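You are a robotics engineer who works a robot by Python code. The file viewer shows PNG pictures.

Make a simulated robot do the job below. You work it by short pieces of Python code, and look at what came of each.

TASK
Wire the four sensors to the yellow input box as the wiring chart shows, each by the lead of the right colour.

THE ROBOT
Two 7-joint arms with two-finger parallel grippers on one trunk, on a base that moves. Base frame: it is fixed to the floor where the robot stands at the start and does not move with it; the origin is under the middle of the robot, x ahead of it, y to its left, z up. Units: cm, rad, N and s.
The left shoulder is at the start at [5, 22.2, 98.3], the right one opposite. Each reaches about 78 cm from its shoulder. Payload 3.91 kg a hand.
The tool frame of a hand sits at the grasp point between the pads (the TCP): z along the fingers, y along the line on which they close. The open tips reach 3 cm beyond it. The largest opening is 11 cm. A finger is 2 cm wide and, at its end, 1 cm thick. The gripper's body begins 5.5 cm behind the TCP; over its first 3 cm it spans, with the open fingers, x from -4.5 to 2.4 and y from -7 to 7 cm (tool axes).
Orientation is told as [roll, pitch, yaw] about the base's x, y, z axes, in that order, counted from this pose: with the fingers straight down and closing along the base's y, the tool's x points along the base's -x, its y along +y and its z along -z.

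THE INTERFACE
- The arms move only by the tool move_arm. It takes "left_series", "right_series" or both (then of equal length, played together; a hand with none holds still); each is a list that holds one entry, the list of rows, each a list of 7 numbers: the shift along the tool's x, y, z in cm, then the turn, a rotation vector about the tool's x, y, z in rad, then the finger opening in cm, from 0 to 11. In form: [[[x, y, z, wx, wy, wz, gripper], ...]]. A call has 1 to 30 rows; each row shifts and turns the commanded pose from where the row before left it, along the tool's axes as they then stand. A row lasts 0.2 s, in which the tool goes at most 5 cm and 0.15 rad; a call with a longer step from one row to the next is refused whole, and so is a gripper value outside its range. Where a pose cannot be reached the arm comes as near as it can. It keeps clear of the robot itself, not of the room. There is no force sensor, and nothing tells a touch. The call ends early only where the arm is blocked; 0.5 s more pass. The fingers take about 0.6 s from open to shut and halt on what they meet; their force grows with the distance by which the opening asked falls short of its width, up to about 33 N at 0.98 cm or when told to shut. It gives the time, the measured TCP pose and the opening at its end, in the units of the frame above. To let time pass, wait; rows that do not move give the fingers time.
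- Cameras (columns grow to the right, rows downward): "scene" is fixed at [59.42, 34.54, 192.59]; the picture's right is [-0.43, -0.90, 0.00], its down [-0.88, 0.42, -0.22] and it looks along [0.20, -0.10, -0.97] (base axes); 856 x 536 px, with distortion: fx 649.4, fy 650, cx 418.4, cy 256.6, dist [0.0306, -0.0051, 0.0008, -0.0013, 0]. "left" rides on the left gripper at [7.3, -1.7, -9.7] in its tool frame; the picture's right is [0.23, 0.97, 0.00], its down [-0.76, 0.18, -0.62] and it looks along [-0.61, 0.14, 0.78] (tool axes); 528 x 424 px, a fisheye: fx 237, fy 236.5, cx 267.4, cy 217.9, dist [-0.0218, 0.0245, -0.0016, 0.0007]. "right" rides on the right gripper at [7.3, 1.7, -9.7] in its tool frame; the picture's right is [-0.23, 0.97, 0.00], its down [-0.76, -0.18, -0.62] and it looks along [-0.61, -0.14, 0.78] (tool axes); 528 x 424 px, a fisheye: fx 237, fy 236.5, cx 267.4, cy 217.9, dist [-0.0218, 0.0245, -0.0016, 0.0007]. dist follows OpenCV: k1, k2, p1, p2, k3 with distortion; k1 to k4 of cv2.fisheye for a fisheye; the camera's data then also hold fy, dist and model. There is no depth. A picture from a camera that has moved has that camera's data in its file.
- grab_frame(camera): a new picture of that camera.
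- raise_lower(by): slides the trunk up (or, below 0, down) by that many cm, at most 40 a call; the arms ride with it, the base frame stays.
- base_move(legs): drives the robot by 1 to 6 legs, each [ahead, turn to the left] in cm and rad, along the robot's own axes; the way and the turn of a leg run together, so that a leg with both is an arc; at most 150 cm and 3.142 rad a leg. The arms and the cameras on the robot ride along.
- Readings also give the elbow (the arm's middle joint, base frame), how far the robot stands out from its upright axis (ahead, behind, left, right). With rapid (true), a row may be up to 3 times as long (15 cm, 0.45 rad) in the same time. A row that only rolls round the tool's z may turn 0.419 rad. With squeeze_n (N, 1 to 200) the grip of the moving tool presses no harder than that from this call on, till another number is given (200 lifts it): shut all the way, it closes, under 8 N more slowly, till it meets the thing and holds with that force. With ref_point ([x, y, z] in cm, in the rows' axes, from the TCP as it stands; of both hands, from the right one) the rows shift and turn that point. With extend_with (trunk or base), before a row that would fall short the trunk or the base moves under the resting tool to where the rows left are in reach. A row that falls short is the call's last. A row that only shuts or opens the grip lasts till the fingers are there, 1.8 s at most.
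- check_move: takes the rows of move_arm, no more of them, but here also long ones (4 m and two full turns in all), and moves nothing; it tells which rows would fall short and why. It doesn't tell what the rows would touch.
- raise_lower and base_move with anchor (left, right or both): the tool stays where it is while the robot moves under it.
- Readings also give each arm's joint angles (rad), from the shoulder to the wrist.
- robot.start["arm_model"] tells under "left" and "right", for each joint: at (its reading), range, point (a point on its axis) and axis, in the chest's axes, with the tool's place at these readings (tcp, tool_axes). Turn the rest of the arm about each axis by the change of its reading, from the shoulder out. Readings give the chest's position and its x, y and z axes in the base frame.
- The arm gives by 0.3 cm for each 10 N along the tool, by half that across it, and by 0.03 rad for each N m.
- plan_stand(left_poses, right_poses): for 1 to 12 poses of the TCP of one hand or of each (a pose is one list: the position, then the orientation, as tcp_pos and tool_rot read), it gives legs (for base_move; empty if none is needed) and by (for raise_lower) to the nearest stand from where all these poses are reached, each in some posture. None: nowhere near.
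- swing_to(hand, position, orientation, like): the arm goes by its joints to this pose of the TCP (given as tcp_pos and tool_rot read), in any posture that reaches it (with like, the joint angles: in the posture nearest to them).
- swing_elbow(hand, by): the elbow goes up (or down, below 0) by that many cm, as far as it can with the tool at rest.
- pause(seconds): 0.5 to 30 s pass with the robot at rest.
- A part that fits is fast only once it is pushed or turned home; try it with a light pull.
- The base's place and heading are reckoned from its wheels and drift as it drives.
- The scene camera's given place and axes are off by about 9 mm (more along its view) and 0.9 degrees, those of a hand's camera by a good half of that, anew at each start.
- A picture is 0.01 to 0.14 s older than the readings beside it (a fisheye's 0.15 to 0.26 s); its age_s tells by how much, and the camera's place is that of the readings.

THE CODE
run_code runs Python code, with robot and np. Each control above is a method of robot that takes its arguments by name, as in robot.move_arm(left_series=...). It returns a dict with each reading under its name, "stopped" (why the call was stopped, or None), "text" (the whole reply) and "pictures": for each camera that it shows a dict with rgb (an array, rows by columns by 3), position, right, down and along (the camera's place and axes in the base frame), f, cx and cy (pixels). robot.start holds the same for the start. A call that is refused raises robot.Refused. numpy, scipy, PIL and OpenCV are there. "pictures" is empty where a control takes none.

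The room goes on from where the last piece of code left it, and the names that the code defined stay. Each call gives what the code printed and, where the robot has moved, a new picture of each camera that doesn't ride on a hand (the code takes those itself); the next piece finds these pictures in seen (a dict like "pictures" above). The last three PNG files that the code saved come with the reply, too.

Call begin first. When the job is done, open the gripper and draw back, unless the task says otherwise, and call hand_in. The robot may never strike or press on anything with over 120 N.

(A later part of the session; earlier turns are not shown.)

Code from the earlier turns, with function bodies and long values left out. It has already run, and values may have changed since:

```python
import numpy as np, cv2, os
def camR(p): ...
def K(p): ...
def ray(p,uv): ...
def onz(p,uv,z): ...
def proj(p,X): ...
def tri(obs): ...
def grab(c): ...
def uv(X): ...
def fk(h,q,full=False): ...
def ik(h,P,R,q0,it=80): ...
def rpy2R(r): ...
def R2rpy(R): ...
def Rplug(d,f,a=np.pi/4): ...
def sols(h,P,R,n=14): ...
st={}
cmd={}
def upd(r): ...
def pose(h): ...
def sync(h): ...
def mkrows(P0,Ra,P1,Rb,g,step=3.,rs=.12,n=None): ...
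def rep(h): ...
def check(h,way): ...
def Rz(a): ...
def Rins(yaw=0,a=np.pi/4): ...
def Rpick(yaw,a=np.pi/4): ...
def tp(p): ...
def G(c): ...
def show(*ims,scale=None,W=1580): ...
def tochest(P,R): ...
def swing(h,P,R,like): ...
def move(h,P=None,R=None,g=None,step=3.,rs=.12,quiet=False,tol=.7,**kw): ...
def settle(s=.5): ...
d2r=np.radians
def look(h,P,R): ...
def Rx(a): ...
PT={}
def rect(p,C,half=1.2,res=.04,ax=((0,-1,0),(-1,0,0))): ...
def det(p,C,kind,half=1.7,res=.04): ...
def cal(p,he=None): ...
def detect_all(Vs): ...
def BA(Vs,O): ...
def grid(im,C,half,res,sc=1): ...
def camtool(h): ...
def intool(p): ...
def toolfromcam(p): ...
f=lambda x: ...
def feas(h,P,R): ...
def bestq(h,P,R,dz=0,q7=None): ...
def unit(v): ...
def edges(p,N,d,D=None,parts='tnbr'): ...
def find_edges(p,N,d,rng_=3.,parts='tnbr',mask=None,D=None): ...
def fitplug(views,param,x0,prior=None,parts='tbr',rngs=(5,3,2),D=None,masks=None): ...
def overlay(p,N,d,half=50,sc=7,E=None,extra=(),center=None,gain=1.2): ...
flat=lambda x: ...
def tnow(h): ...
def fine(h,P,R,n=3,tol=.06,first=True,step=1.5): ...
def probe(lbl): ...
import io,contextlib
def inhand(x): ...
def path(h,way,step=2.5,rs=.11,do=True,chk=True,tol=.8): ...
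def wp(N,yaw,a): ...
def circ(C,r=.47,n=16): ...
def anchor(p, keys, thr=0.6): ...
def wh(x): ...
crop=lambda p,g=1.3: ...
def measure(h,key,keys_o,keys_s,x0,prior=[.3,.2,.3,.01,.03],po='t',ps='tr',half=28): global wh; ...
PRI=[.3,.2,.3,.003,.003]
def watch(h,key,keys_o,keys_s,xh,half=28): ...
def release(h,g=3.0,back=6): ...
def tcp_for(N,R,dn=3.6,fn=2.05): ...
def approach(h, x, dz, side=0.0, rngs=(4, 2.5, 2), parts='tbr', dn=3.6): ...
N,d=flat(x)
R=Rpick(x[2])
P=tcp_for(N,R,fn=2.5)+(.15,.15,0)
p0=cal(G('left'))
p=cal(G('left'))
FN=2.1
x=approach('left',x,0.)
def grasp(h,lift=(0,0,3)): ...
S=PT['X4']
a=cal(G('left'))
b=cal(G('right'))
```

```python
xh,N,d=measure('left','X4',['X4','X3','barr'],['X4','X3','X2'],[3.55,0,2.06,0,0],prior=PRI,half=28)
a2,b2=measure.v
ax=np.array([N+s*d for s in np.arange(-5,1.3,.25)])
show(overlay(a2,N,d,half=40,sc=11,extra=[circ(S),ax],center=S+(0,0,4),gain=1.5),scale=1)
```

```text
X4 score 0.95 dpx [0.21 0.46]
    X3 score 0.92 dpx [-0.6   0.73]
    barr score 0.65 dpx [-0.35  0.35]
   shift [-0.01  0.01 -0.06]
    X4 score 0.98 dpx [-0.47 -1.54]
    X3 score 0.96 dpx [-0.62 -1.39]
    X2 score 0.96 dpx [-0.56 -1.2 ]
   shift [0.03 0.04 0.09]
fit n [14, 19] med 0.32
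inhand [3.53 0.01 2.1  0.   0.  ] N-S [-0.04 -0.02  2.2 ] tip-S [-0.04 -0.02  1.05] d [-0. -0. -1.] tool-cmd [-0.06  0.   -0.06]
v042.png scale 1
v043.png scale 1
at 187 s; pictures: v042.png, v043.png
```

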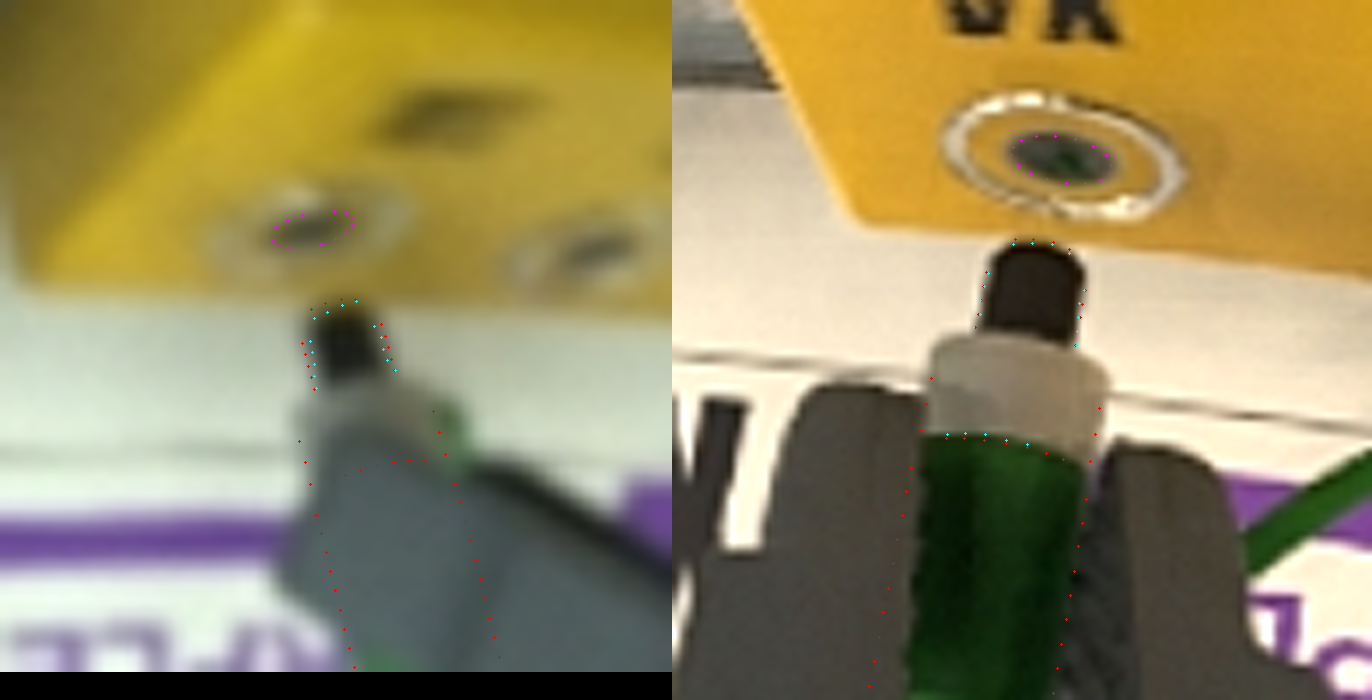

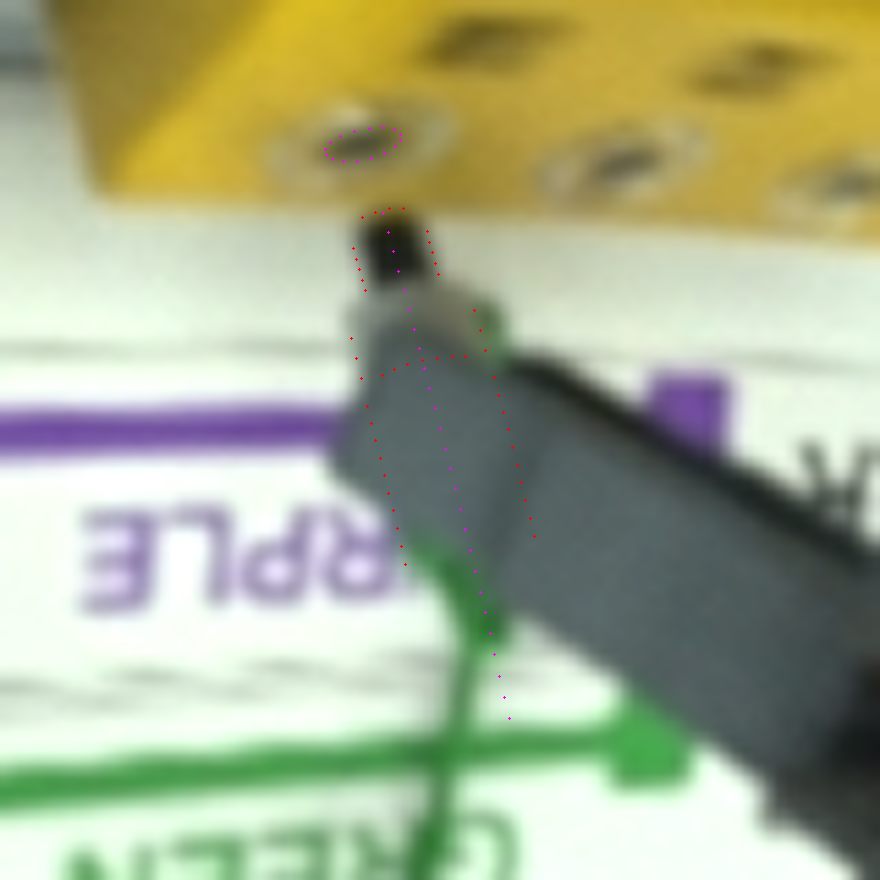

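```python
def state(h,key,keys_s,xh):
    with contextlib.redirect_stdout(io.StringIO()):
        b=cal(G(h)); b2=anchor(b,keys_s)
    Tp,Tr=toolfromcam(b); Tp=Tp+b2['position']-b['position']
    N,d=inhand(xh); e=Tp+Tr@N-PT[key]; df=Tp-cmd[h][0]
    print('  N-S',e,'tool-cmd',df,'read-cmd',pose(h)[0]-cmd[h][0],'g',st[h+'_grip_width']); return e,df
def enter(h,key,ko,ks,xh,N):
    S=PT[key]; e=N-S
    move(h,cmd[h][0]+(-e[0],-e[1],1.55-e[2]),step=.5,quiet=True); settle()
    xh2,N,d=measure(h,key,ko,ks,xh,prior=[.03,.03,.05,.003,.003]); e=N-S
    if np.hypot(*e[:2])>.25: print('too far'); return
    move(h,cmd[h][0]+(-e[0],-e[1],-.2),step=.5,quiet=True)
    move(h,cmd[h][0]+(0,0,.72-(e[2]-.2)),step=.2,quiet=True); settle()
    watch(h,key,ko,ks,xh2); return xh2
xh=enter('left','X4',['X3','X2','barr'],['X3','X2','X1'],xh,N)
```

```text
X3 score 0.91 dpx [-0.12  0.65]
    X2 score 0.87 dpx [-0.01  0.69]
    barr score 0.67 dpx [-0.07  0.44]
   shift [-0.04  0.01 -0.07]
    X3 score 0.97 dpx [-0.1  -0.95]
    X2 score 0.94 dpx [ 0.03 -0.93]
    X1 score 0.96 dpx [ 0.89 -1.09]
   shift [0.08 0.02 0.03]
fit n [14, 19] med 0.31
inhand [3.52 0.   2.08 0.   0.  ] N-S [ 0.02 -0.02  1.59] tip-S [ 0.02 -0.03  0.44] d [-0. -0. -1.] tool-cmd [-0.02 -0.02 -0.04]
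v044.png scale 1
N-S [ 0.02 -0.01  0.9 ] tool-cmd [-0.02 -0.03  0.13] read-cmd [-0.05  0.07  0.01] rot [-6.  1.  2.] g 1.42
v045.png scale 1
at 190 s; pictures: scene, v044.png, v045.png
```

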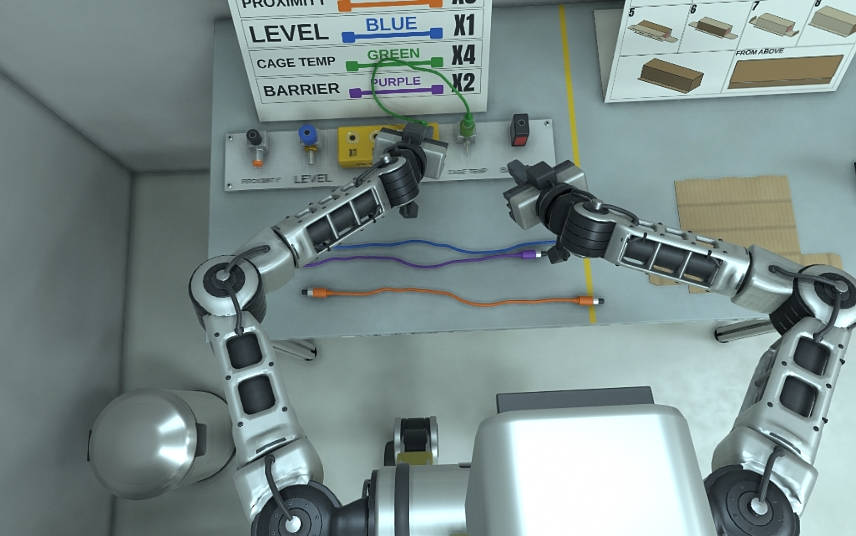

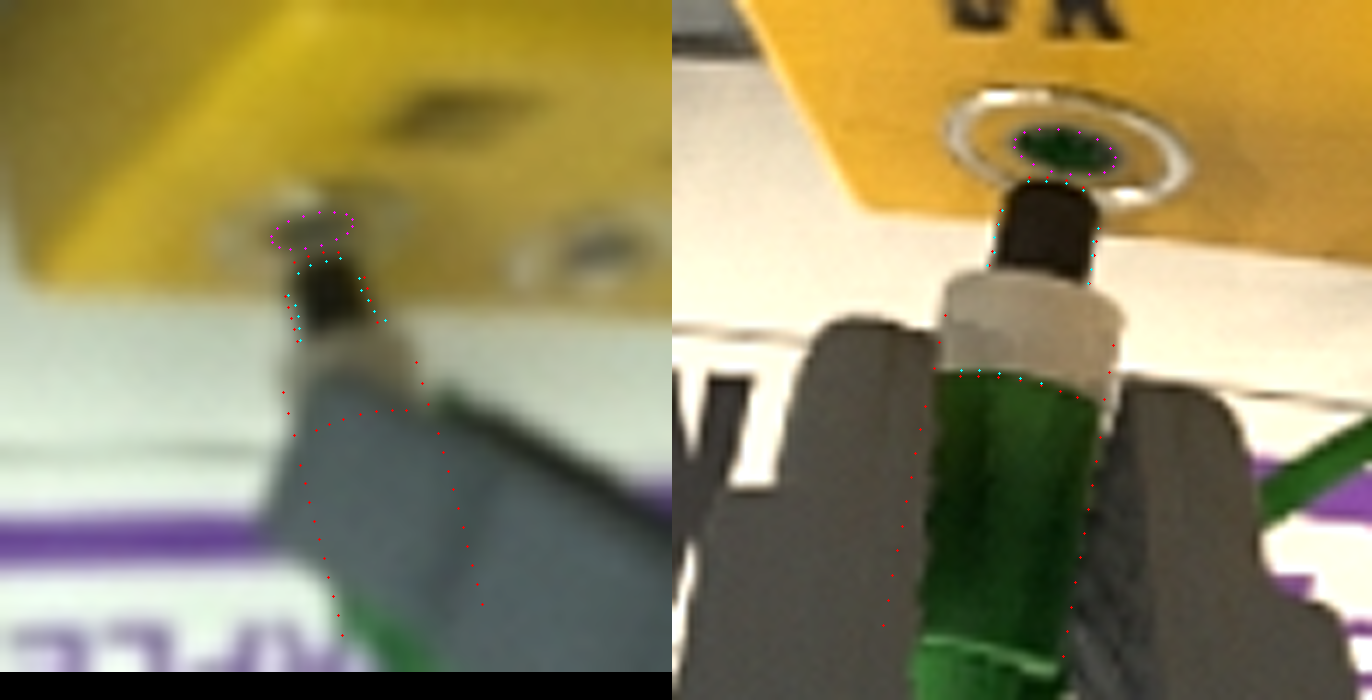

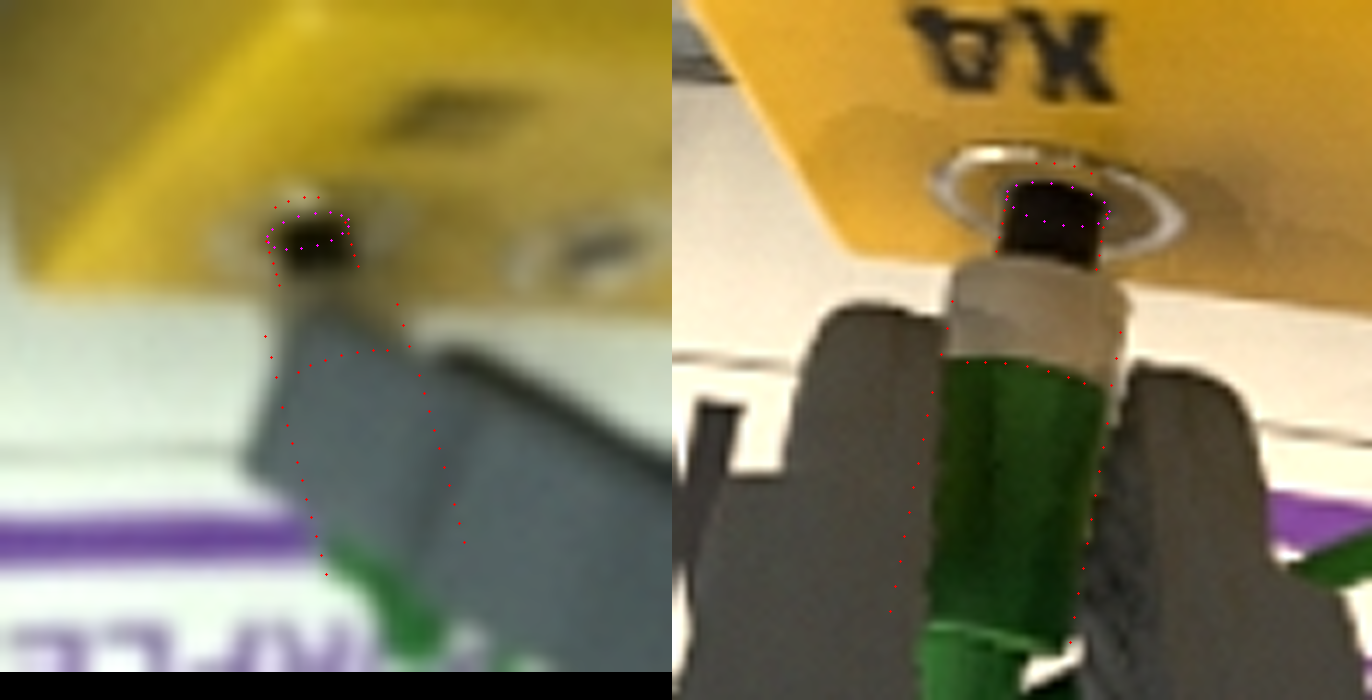

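```python
def push(h,key,ko,ks,xh,maxdef=1.25):
    for i in range(8):
        move(h,cmd[h][0]+(0,0,-.3),step=.15,quiet=True,tol=2.); settle()
        e,df=state(h,key,ks,xh)
        if e[2]<.13 or df[2]>maxdef: break
    if e[2]<.13:
        if df[2]<.5: move(h,cmd[h][0]+(0,0,-.25),step=.15,quiet=True,tol=2.); settle(); e,df=state(h,key,ks,xh)
        move(h,cmd[h][0]+(0,0,df[2]+.25),step=.25,quiet=True,tol=2.); settle(); print('pull:')
    watch(h,key,ko,ks,xh)
push('left','X4',['X3','X2','barr'],['X3','X2','X1'],xh)
```

```text
N-S [0.12 0.03 0.58] tool-cmd [0.07 0.   0.11] read-cmd [-0.06  0.03  0.04] g 1.42
  N-S [0.06 0.01 0.51] tool-cmd [ 0.01 -0.01  0.33] read-cmd [-0.09  0.08  0.26] g 1.42
  N-S [0.08 0.01 0.4 ] tool-cmd [ 0.01 -0.02  0.52] read-cmd [-0.16  0.02  0.39] g 1.42
  N-S [0.13 0.05 0.03] tool-cmd [0.06 0.02 0.45] read-cmd [-0.17  0.03  0.51] g 1.42
  N-S [ 0.15  0.05 -0.05] tool-cmd [0.08 0.04 0.61] read-cmd [-0.04  0.08  0.53] g 1.42
pull:
N-S [ 0.09  0.03 -0.02] tool-cmd [ 0.06 -0.01 -0.2 ] read-cmd [ 0.01  0.06 -0.3 ] rot [-2.  4.  2.] g 1.42
v046.png scale 1
at 197 s; pictures: scene, v046.png
```

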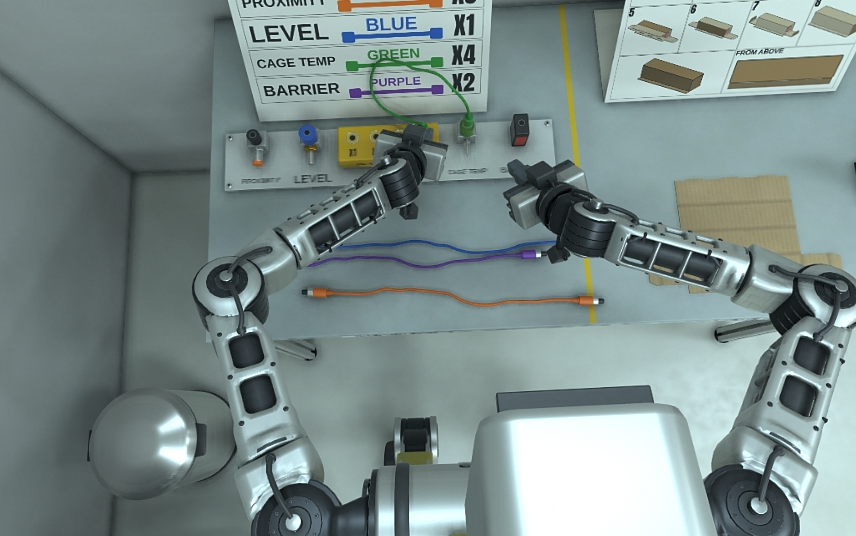

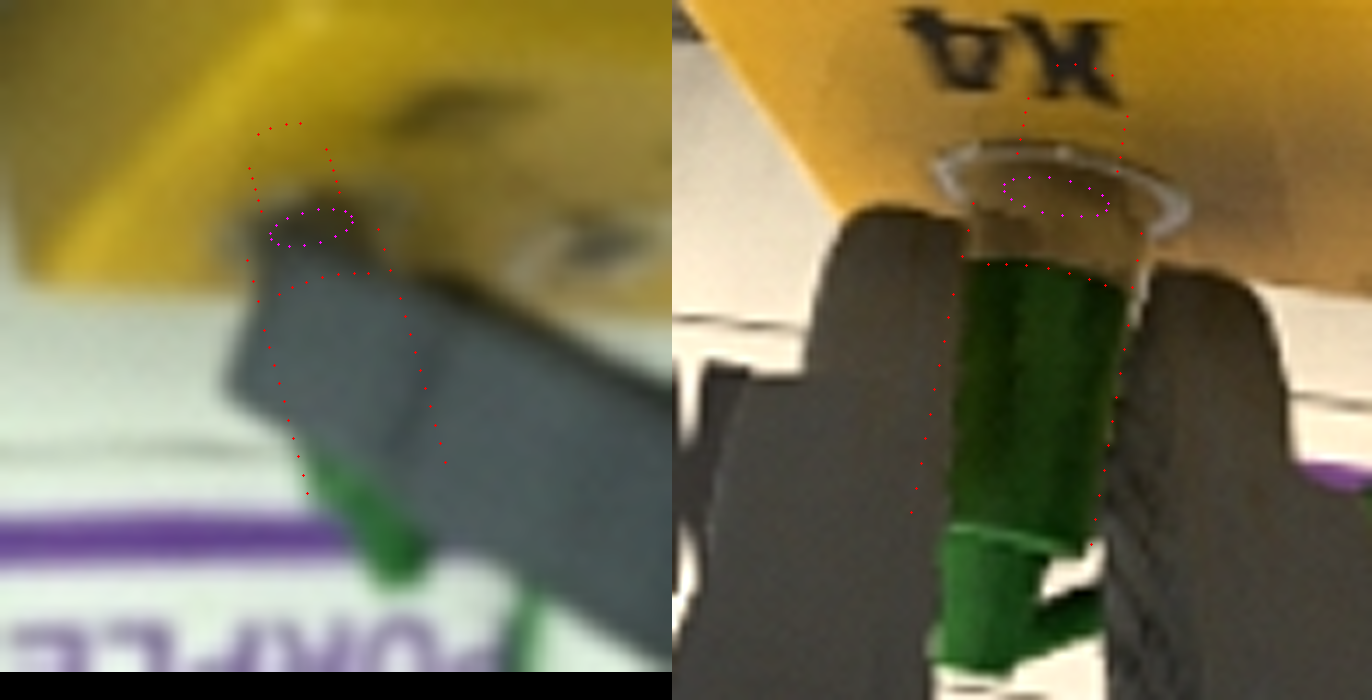

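```python
move('left',cmd['left'][0]+(0,0,-.22),quiet=True)
release('left')
path('right',[((66,20,104),Rins(.4,d2r(55)))])
path('left',[((72,66,100),Rins(-.3,d2r(75)))]); move('left',g=3.0,quiet=True)
settle(); a=cal(G('left')); b=cal(G('right')); show(a['rgb'],b['rgb'])
x=fitplug([a],flat,[68.45,76.0,1.56],rngs=(6,3,2)); print(x)
C=np.array([68,74,80.4]); 
show(overlay(a,*flat(x),E=fitplug.E[0],half=50,sc=7),grid(rect(a,C,5.5,.016),C,5.5,.016),scale=1)
```

```text
left P [80.22 56.39 91.94] err [-0.2  -0.   -0.15] rot err [-4. -1.  5.] g 3.04 q [ 1.3   0.64 -1.7   1.7   0.57 -0.86  1.18] elb [ 53.49  84.34 113.34] chest 120.1 
right P [ 66.03  20.02 104.06] err [0.03 0.02 0.06] rot err [3. 2. 1.] g 0.0 q [ 1.38  1.4  -1.39  2.28  1.24 -1.05  0.56] elb [ 35.94  -4.83 119.12] chest 120.04 
left P [ 71.96  65.91 100.11] err [-0.04 -0.09  0.11] rot err [-8.  2.  0.] g 3.04 q [ 1.62  0.9  -1.69  1.87  1.41 -1.27  0.7 ] elb [ 49.54  90.26 120.87] chest 120.25 
v047.png scale 1.496
fit n [41] med 0.11
[68.85 76.03  1.68]
v048.png scale 1
at 206 s; pictures: scene, v047.png, v048.png
```

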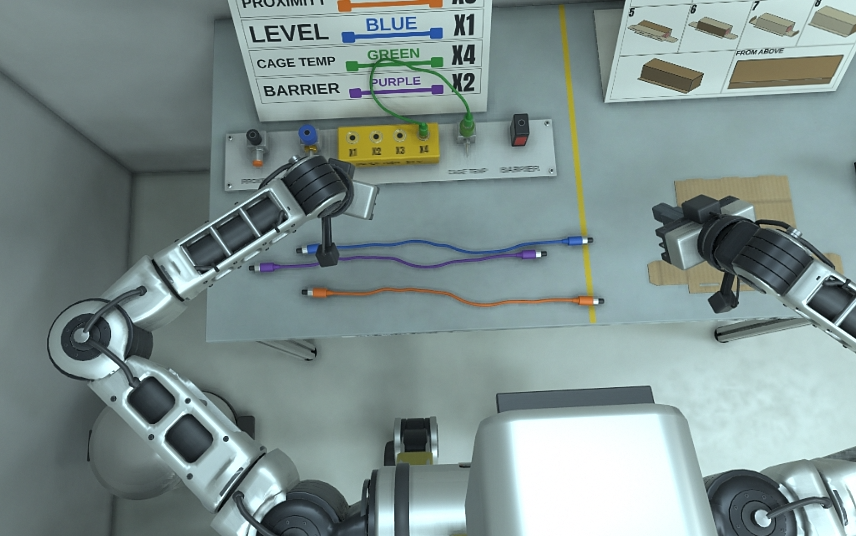

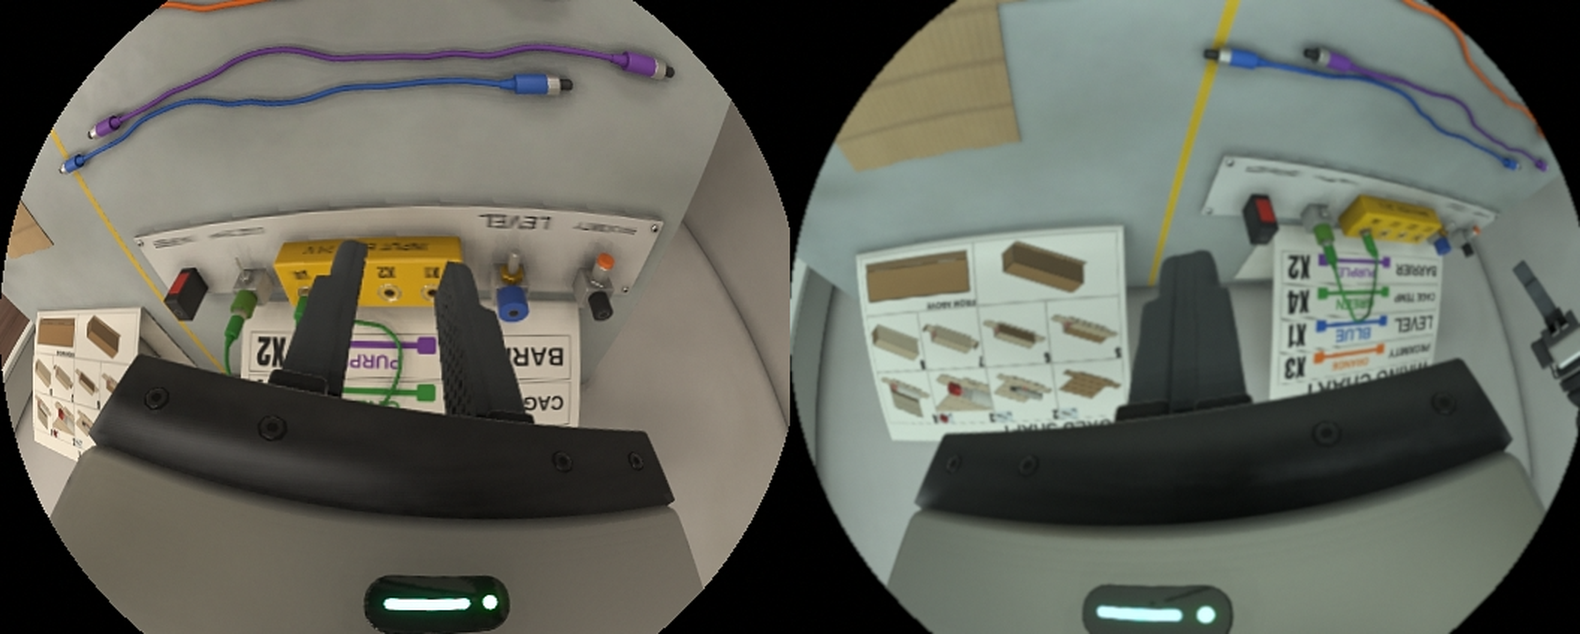

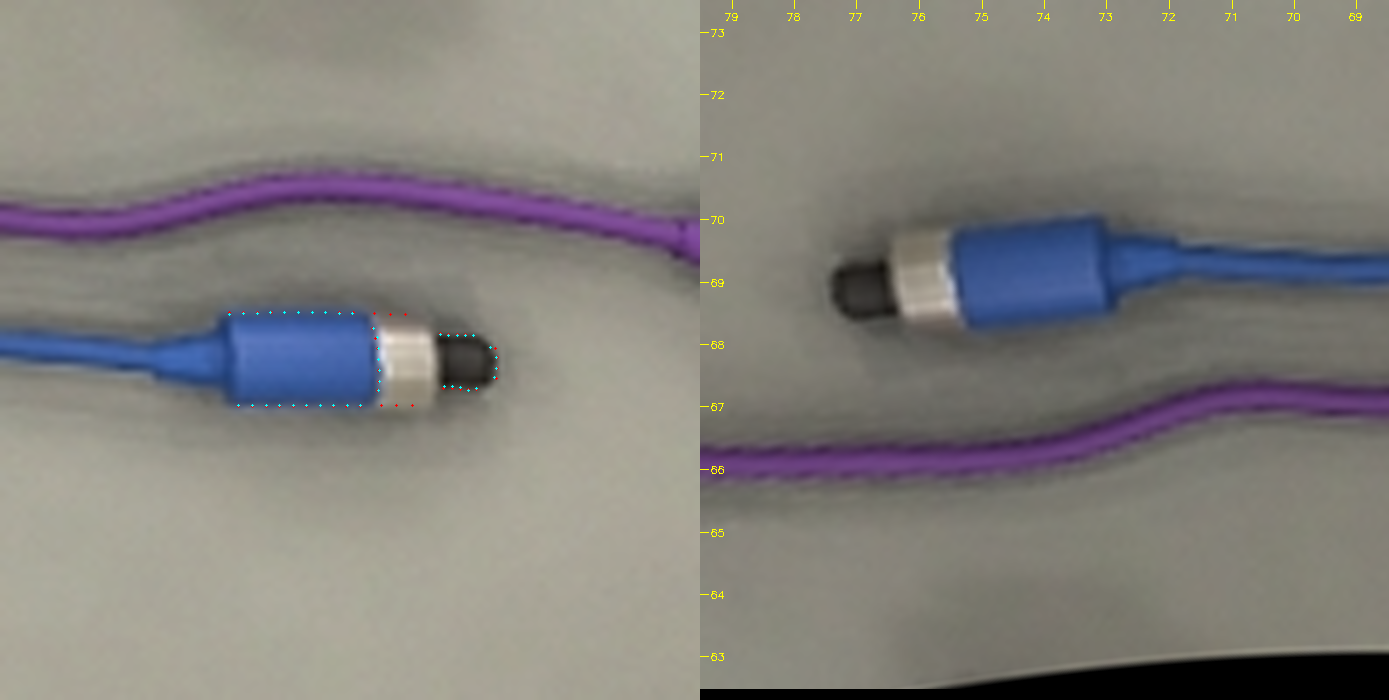

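```python
N,d=flat(x); R=Rpick(x[2]); P=tcp_for(N,R,fn=FN)
move('left',g=2.6,quiet=True)
path('left',[((69,70,98),Rins(-.8,d2r(100))),(P+(0,0,9),R),(P+(0,0,3),R)])
x=approach('left',x,1.3,side=.1,rngs=(6,3,2))
x=approach('left',x,0.,side=.1)
xh=grasp('left')
```

```text
left P [69.15 72.55 85.6 ] err [-0.09  0.1  -0.25] rot err [5. 0. 0.] g 2.64 q [ 1.45  0.41 -2.12  1.42  1.25 -1.7  -0.34] elb [ 57.15  78.79 115.62] chest 119.85 
fit n [41] med 0.2
plug [68.81 76.15  1.68] shift [ 0.1   0.06 -1.42] tool-cmd [-0.05  0.08 -0.28]
fit n [41] med 0.23
plug [68.73 76.24  1.68] shift [ 0.01  0.01 -1.36] tool-cmd [-0.13  0.16 -0.22]
z cam 82.83961103515675 read 82.99 cmd 83.06878816860568
z cam 82.83955643672223 read 82.99 g 1.41
left P [69.35 72.65 85.9 ] err [ 0.01  0.14 -0.17] rot err [-1. -0. -4.] g 1.41 q [ 1.45  0.42 -2.11  1.42  1.24 -1.71 -0.36] elb [ 56.7   79.04 115.58] chest 119.87 
fit n [21] med 0.2
[ 3.69 -0.02  2.06  0.    0.  ]
v049.png scale 1
at 217 s; pictures: scene, v049.png
```

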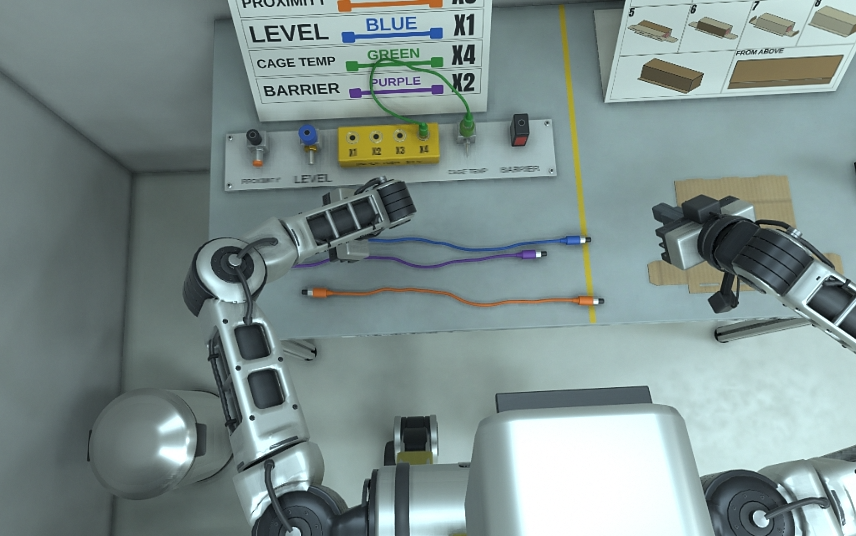

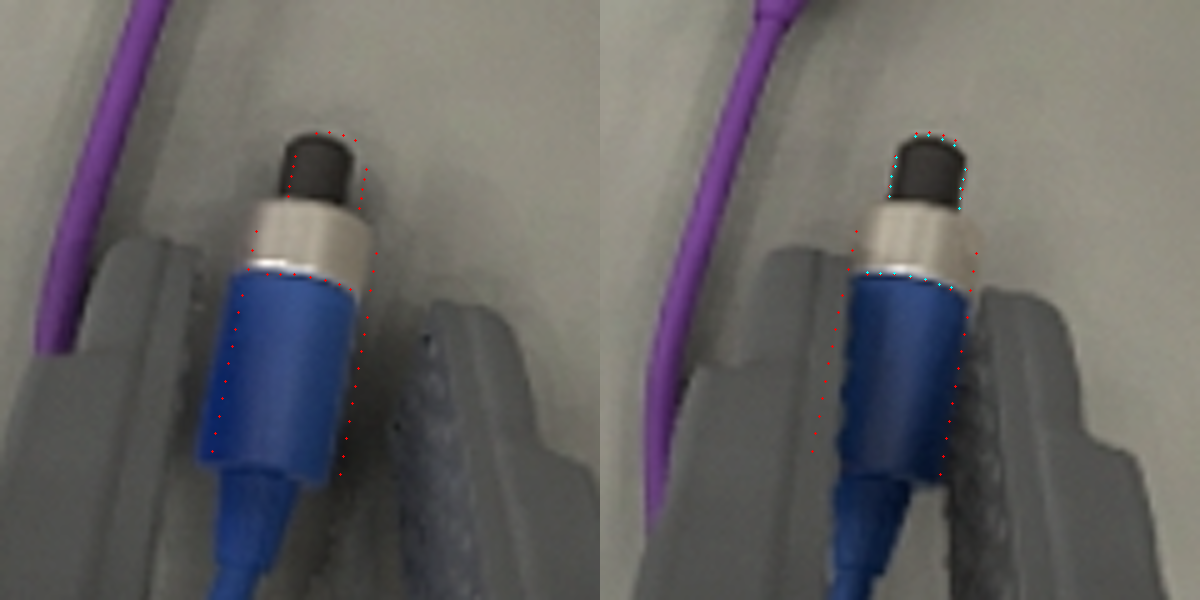

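```python
S=PT['lev']
path('left',[wp((70,75,88),-1.35,125),wp((73,74,92),-1.0,95),wp((78,74,94),-.5,65),wp((84,74.3,93),0,45),wp(S+(0,0,4.5),0,45),wp(S+(0,0,2.2),0,45)])
settle(); a=cal(G('left')); b=cal(G('right')); show(a['rgb'],b['rgb'])
```

```text
left P [86.41 74.65 92.02] err [-0.04  0.33 -0.07] rot err [-7.  3.  3.] g 1.41 q [ 1.31  0.85 -1.67  1.45  0.74 -0.71  1.04] elb [ 49.84  89.15 114.57] chest 120.1 
v050.png scale 1.496
at 223 s; pictures: scene, v050.png
```

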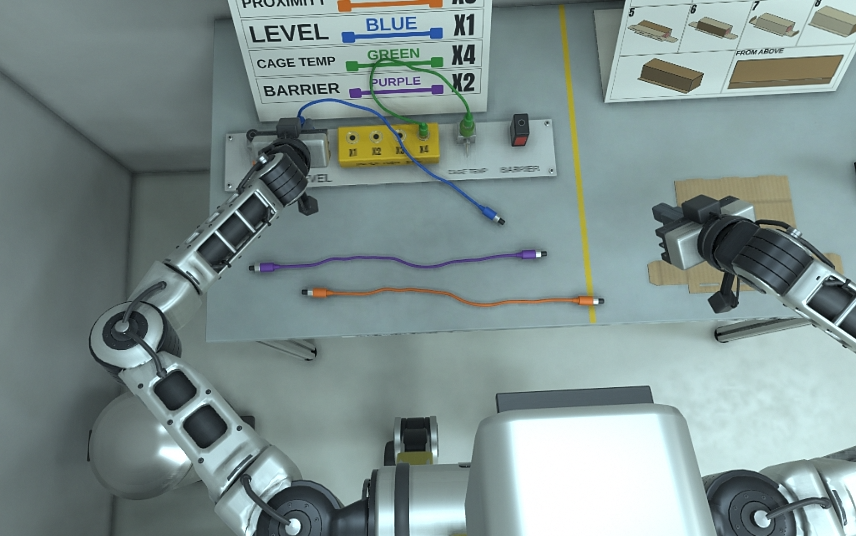

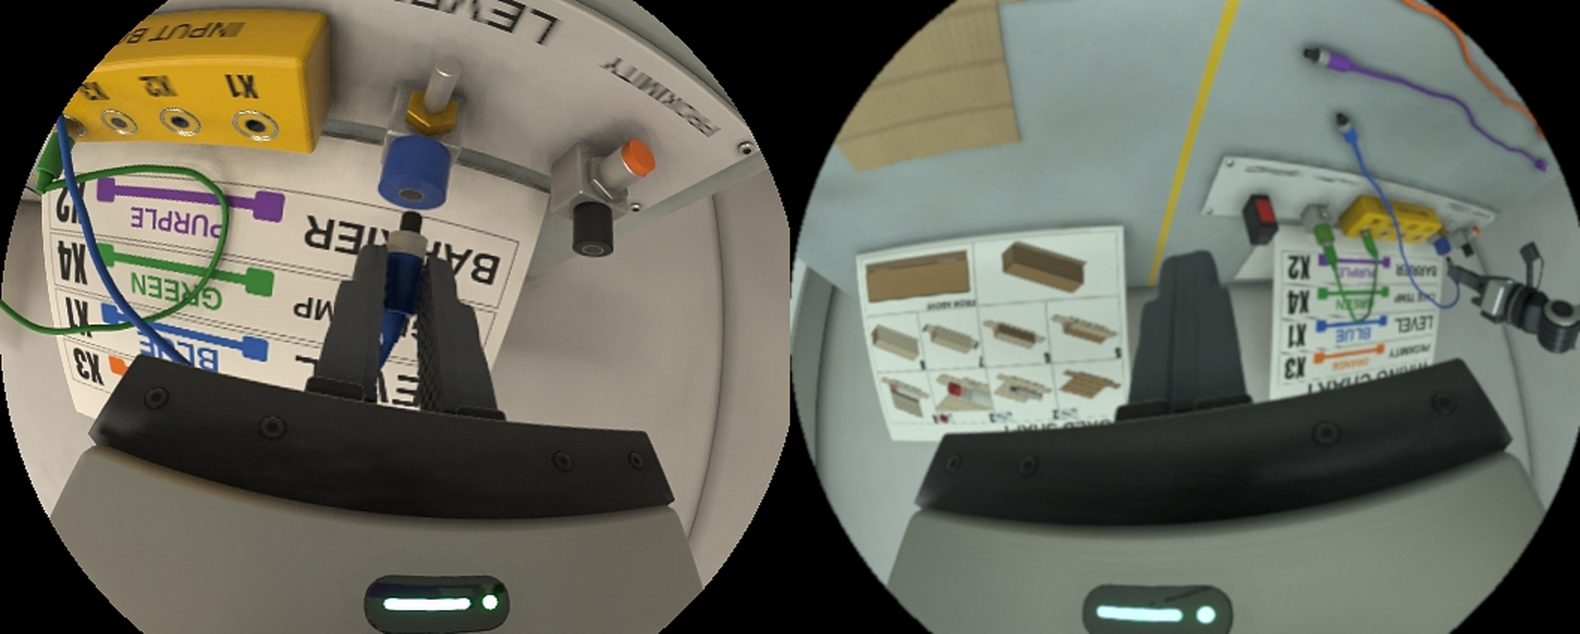

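```python
path('right',[((70,40,102),Rins(.6,d2r(48))),((74,57,97),Rins(.6,d2r(42)))])
settle()
xh,N,d=measure('left','lev',['lev','X1','X2'],['lev','X1','X2','prox'],xh,prior=PRI,half=28)
show(measure.v[0]['rgb'],scale=1.5)
```

```text
right P [73.91 57.05 96.79] err [-0.09  0.05 -0.21] rot err [-2.  2. -4.] g 0.0 q [ 1.25  0.16 -1.55  1.63  0.55 -1.06  1.06] elb [ 57.2   20.96 110.51] chest 120.04 
    lev score 0.89 dpx [-0.17  0.95]
    X1 score 0.96 dpx [-1.    0.86]
    X2 score 0.97 dpx [-0.75  0.77]
   shift [-0.03  0.07 -0.12]
    lev score 0.95 dpx [-0.26  0.58]
    X1 score 0.97 dpx [-0.8   0.04]
    X2 score 0.97 dpx [-0.91 -0.12]
    prox score 0.83 dpx [0.24 0.76]
   shift [ 0.06  0.02 -0.07]
fit n [14, 21] med 0.3
inhand [3.77 0.02 2.3  0.   0.  ] N-S [0.16 0.18 2.04] tip-S [0.16 0.17 0.89] d [-0. -0. -1.] tool-cmd [-0.07  0.17  0.01]
v051.png scale 1
v052.png scale 1.5
at 227 s; pictures: scene, v051.png, v052.png
```

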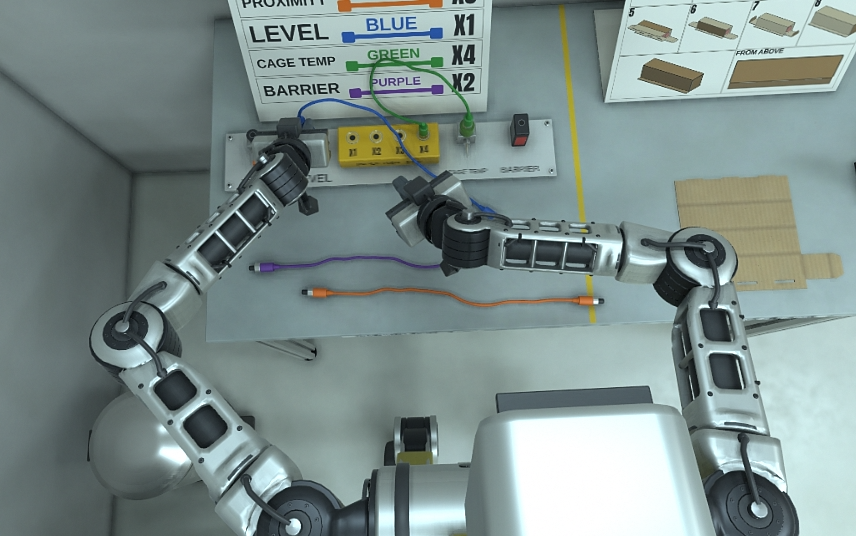

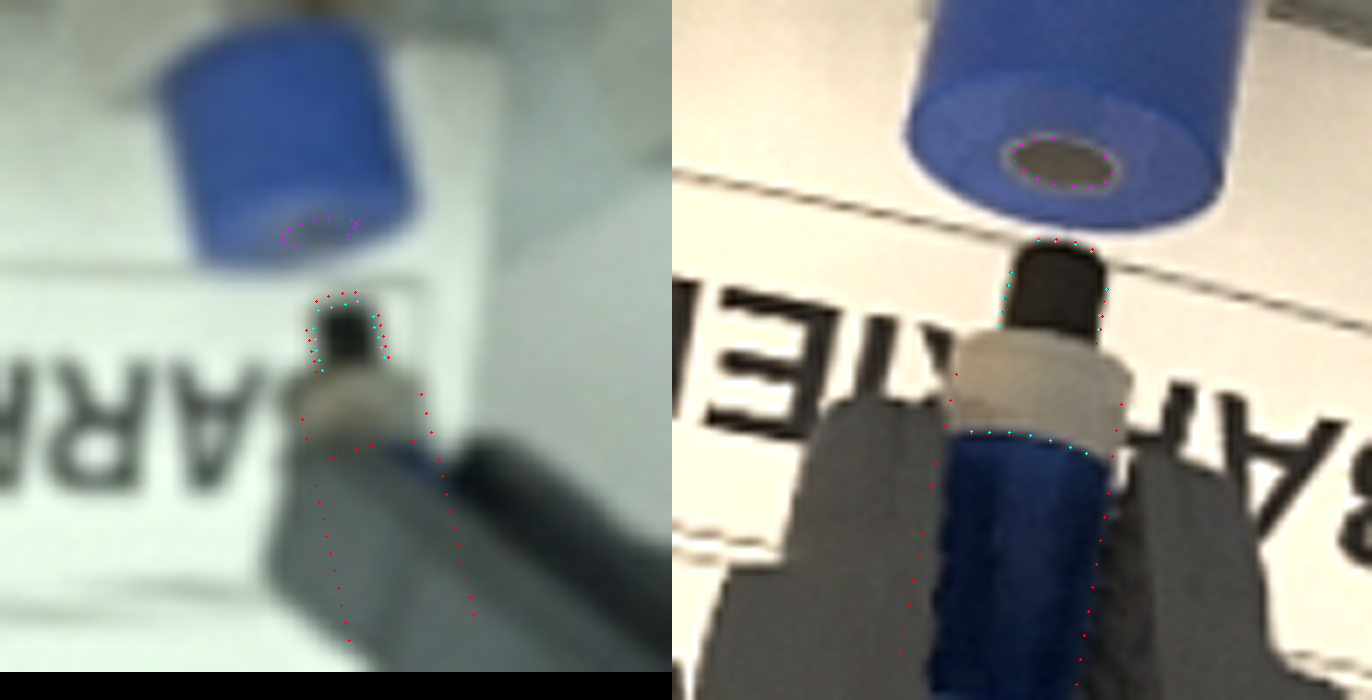

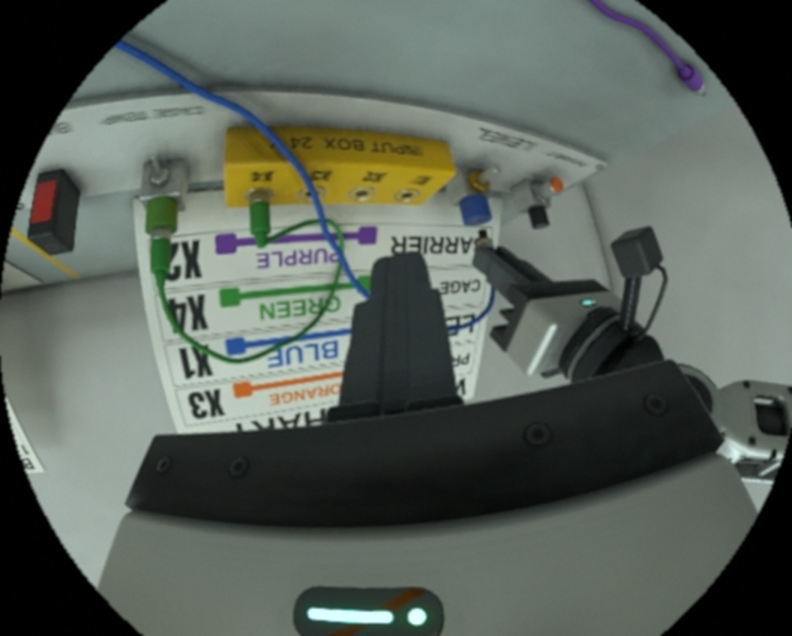

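```python
xh,N,d=measure('left','lev',['X1','X2'],['lev','X1','prox'],[3.7,0,2.1,0,0],prior=[.3,.2,.08,.003,.003],half=28)
xh=enter('left','lev',['X1','X2'],['X1','prox','X2'],xh,N)
```

```text
X1 score 0.96 dpx [-1.    0.85]
    X2 score 0.97 dpx [-0.73  0.77]
   shift [-0.1   0.09 -0.07]
    lev score 0.95 dpx [-0.33  0.57]
    X1 score 0.97 dpx [-0.8   0.04]
    prox score 0.84 dpx [0.25 0.77]
   shift [ 0.05  0.02 -0.07]
fit n [14, 21] med 0.4
inhand [3.73 0.01 2.19 0.   0.  ] N-S [0.05 0.17 2.07] tip-S [0.05 0.16 0.92] d [-0. -0. -1.] tool-cmd [-0.08  0.18  0.01]
v053.png scale 1
    X1 score 0.96 dpx [-0.94  0.71]
    X2 score 0.96 dpx [-0.65  0.69]
   shift [-0.09  0.09 -0.06]
    X1 score 0.96 dpx [-0.05 -0.82]
    prox score 0.79 dpx [-0.11 -0.53]
    X2 score 0.97 dpx [ 0.12 -0.91]
   shift [0.02 0.02 0.05]
fit n [14, 21] med 0.22
inhand [3.74 0.01 2.19 0.   0.  ] N-S [ 0.06 -0.02  1.5 ] tip-S [ 0.06 -0.03  0.35] d [-0.   -0.01 -1.  ] tool-cmd [-0.02  0.15 -0.03]
v054.png scale 1
N-S [ 0.07 -0.03  0.84] tool-cmd [0.03 0.11 0.08] read-cmd [-0.06  0.13  0.05] rot [-4. -2.  4.] g 1.46
v055.png scale 1
at 231 s; pictures: scene, v053.png, v054.png, v055.png
```

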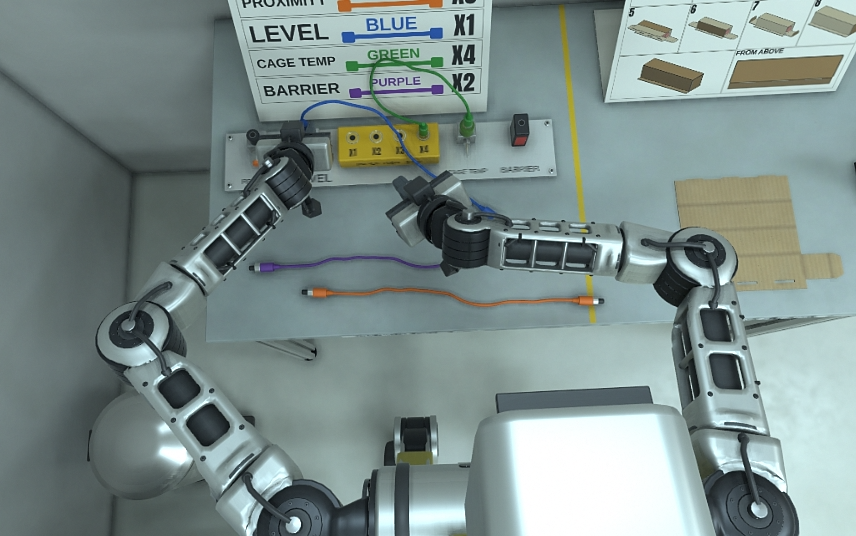

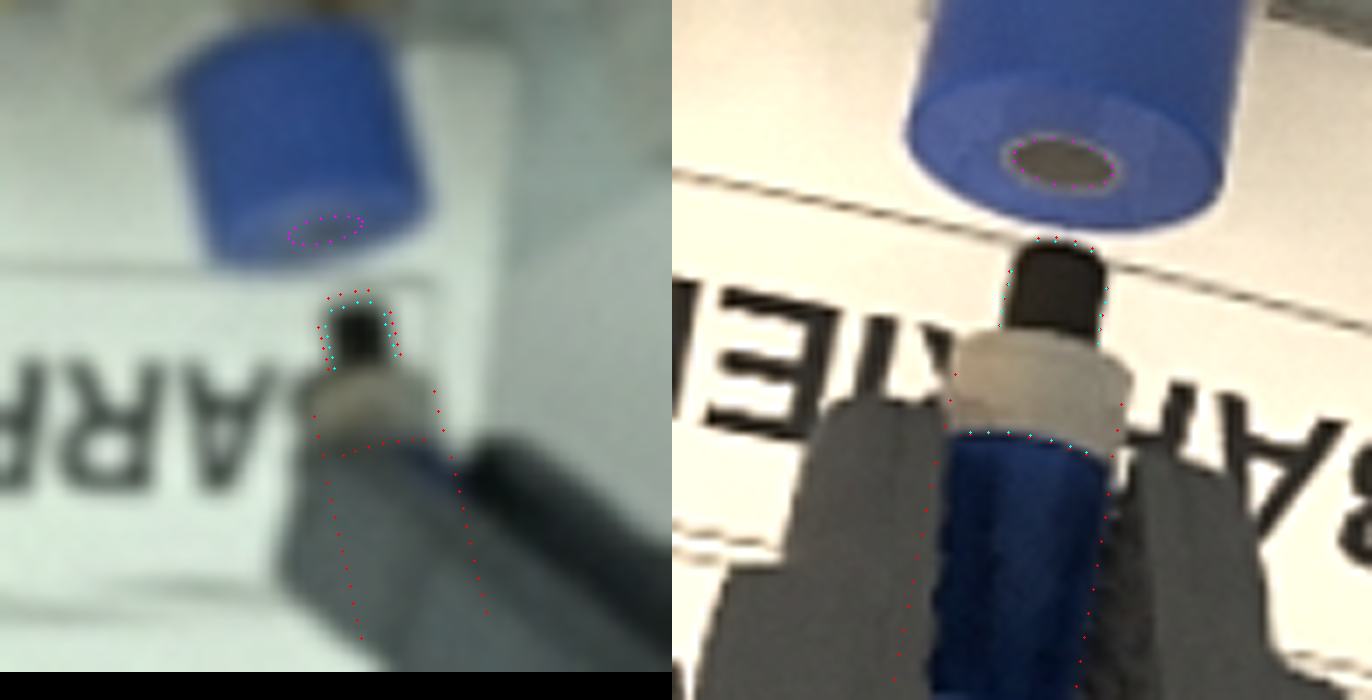

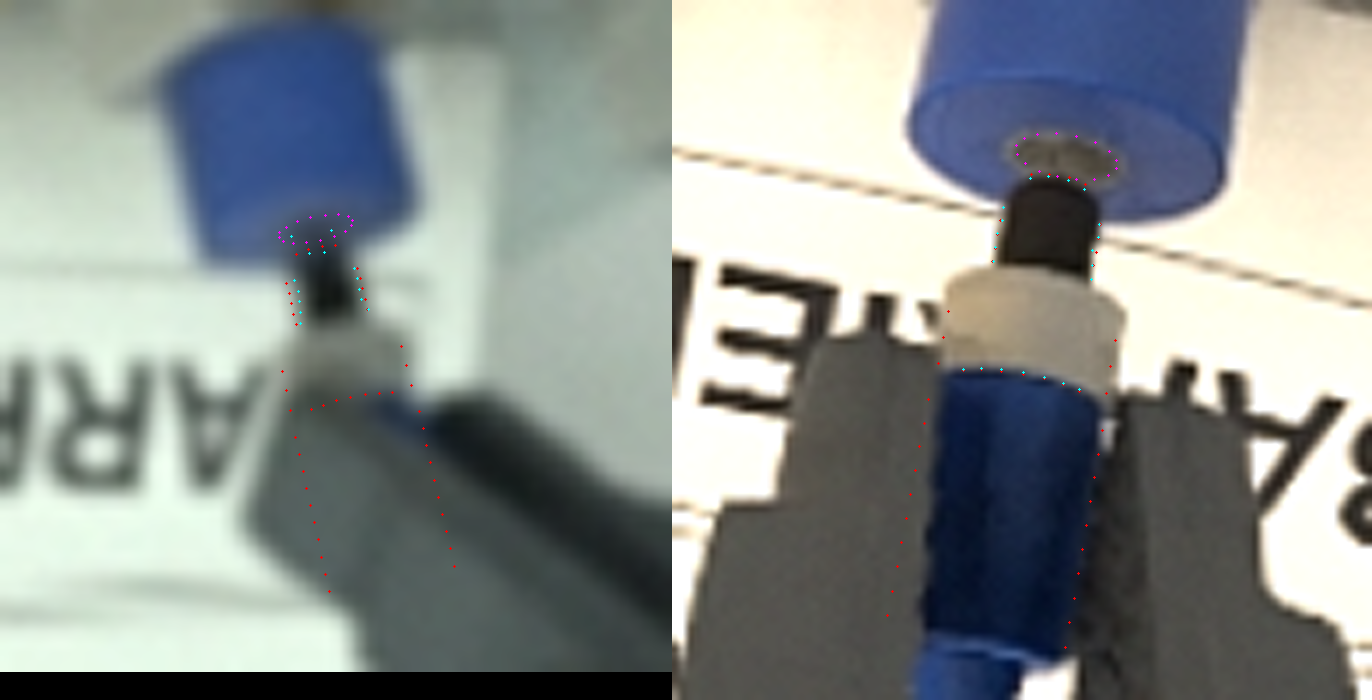

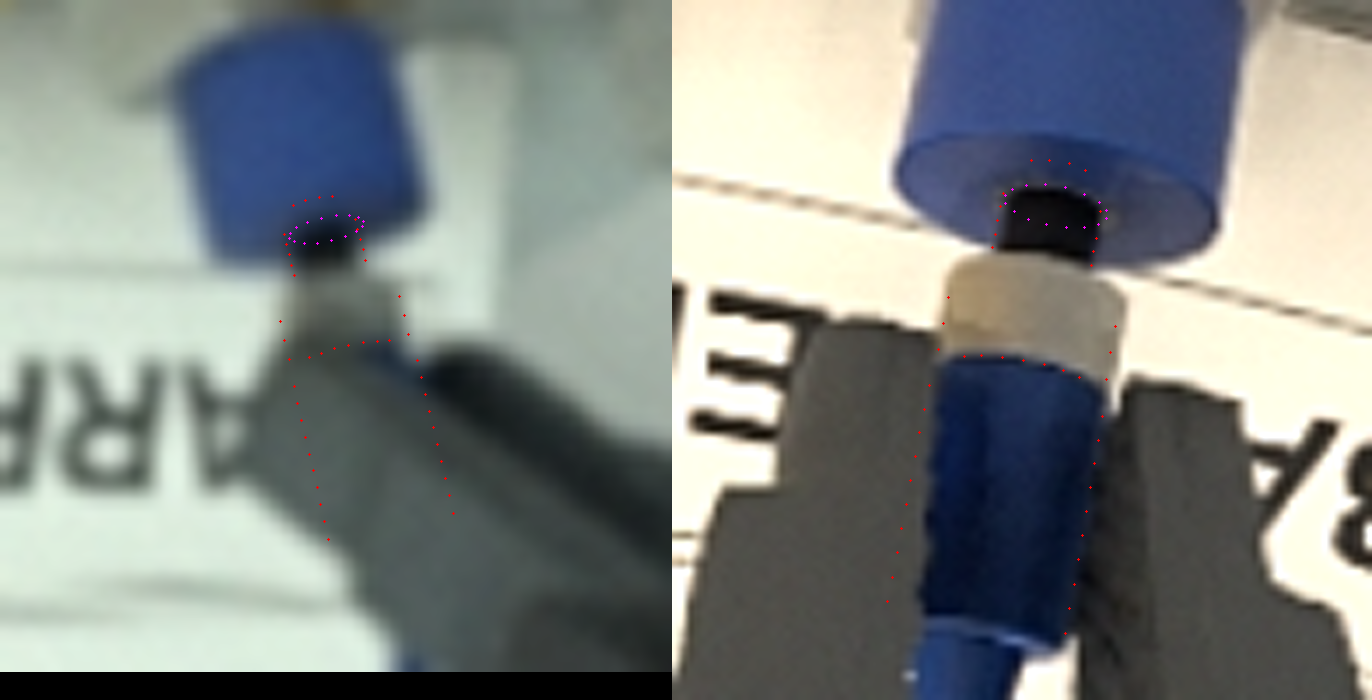

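```python
push('left','lev',['X1','X2'],['X1','prox','X2'],xh)
```

```text
N-S [ 0.09 -0.03  0.63] tool-cmd [0.04 0.1  0.17] read-cmd [-0.02  0.1   0.21] g 1.46
  N-S [ 0.09 -0.03  0.51] tool-cmd [0.03 0.1  0.34] read-cmd [0.1  0.21 0.34] g 1.46
  N-S [ 0.09 -0.03  0.45] tool-cmd [0.02 0.11 0.57] read-cmd [0.01 0.12 0.61] g 1.46
  N-S [ 0.17 -0.08  0.01] tool-cmd [0.11 0.06 0.43] read-cmd [-0.09  0.09  0.43] g 1.46
  N-S [ 0.12 -0.05 -0.02] tool-cmd [0.05 0.09 0.65] read-cmd [-0.05  0.19  0.66] g 1.46
pull:
N-S [ 0.11 -0.03 -0.01] tool-cmd [ 0.08  0.12 -0.22] read-cmd [-0.    0.21 -0.22] rot [-6. -0.  1.] g 1.46
v056.png scale 1
at 238 s; pictures: scene, v056.png
```

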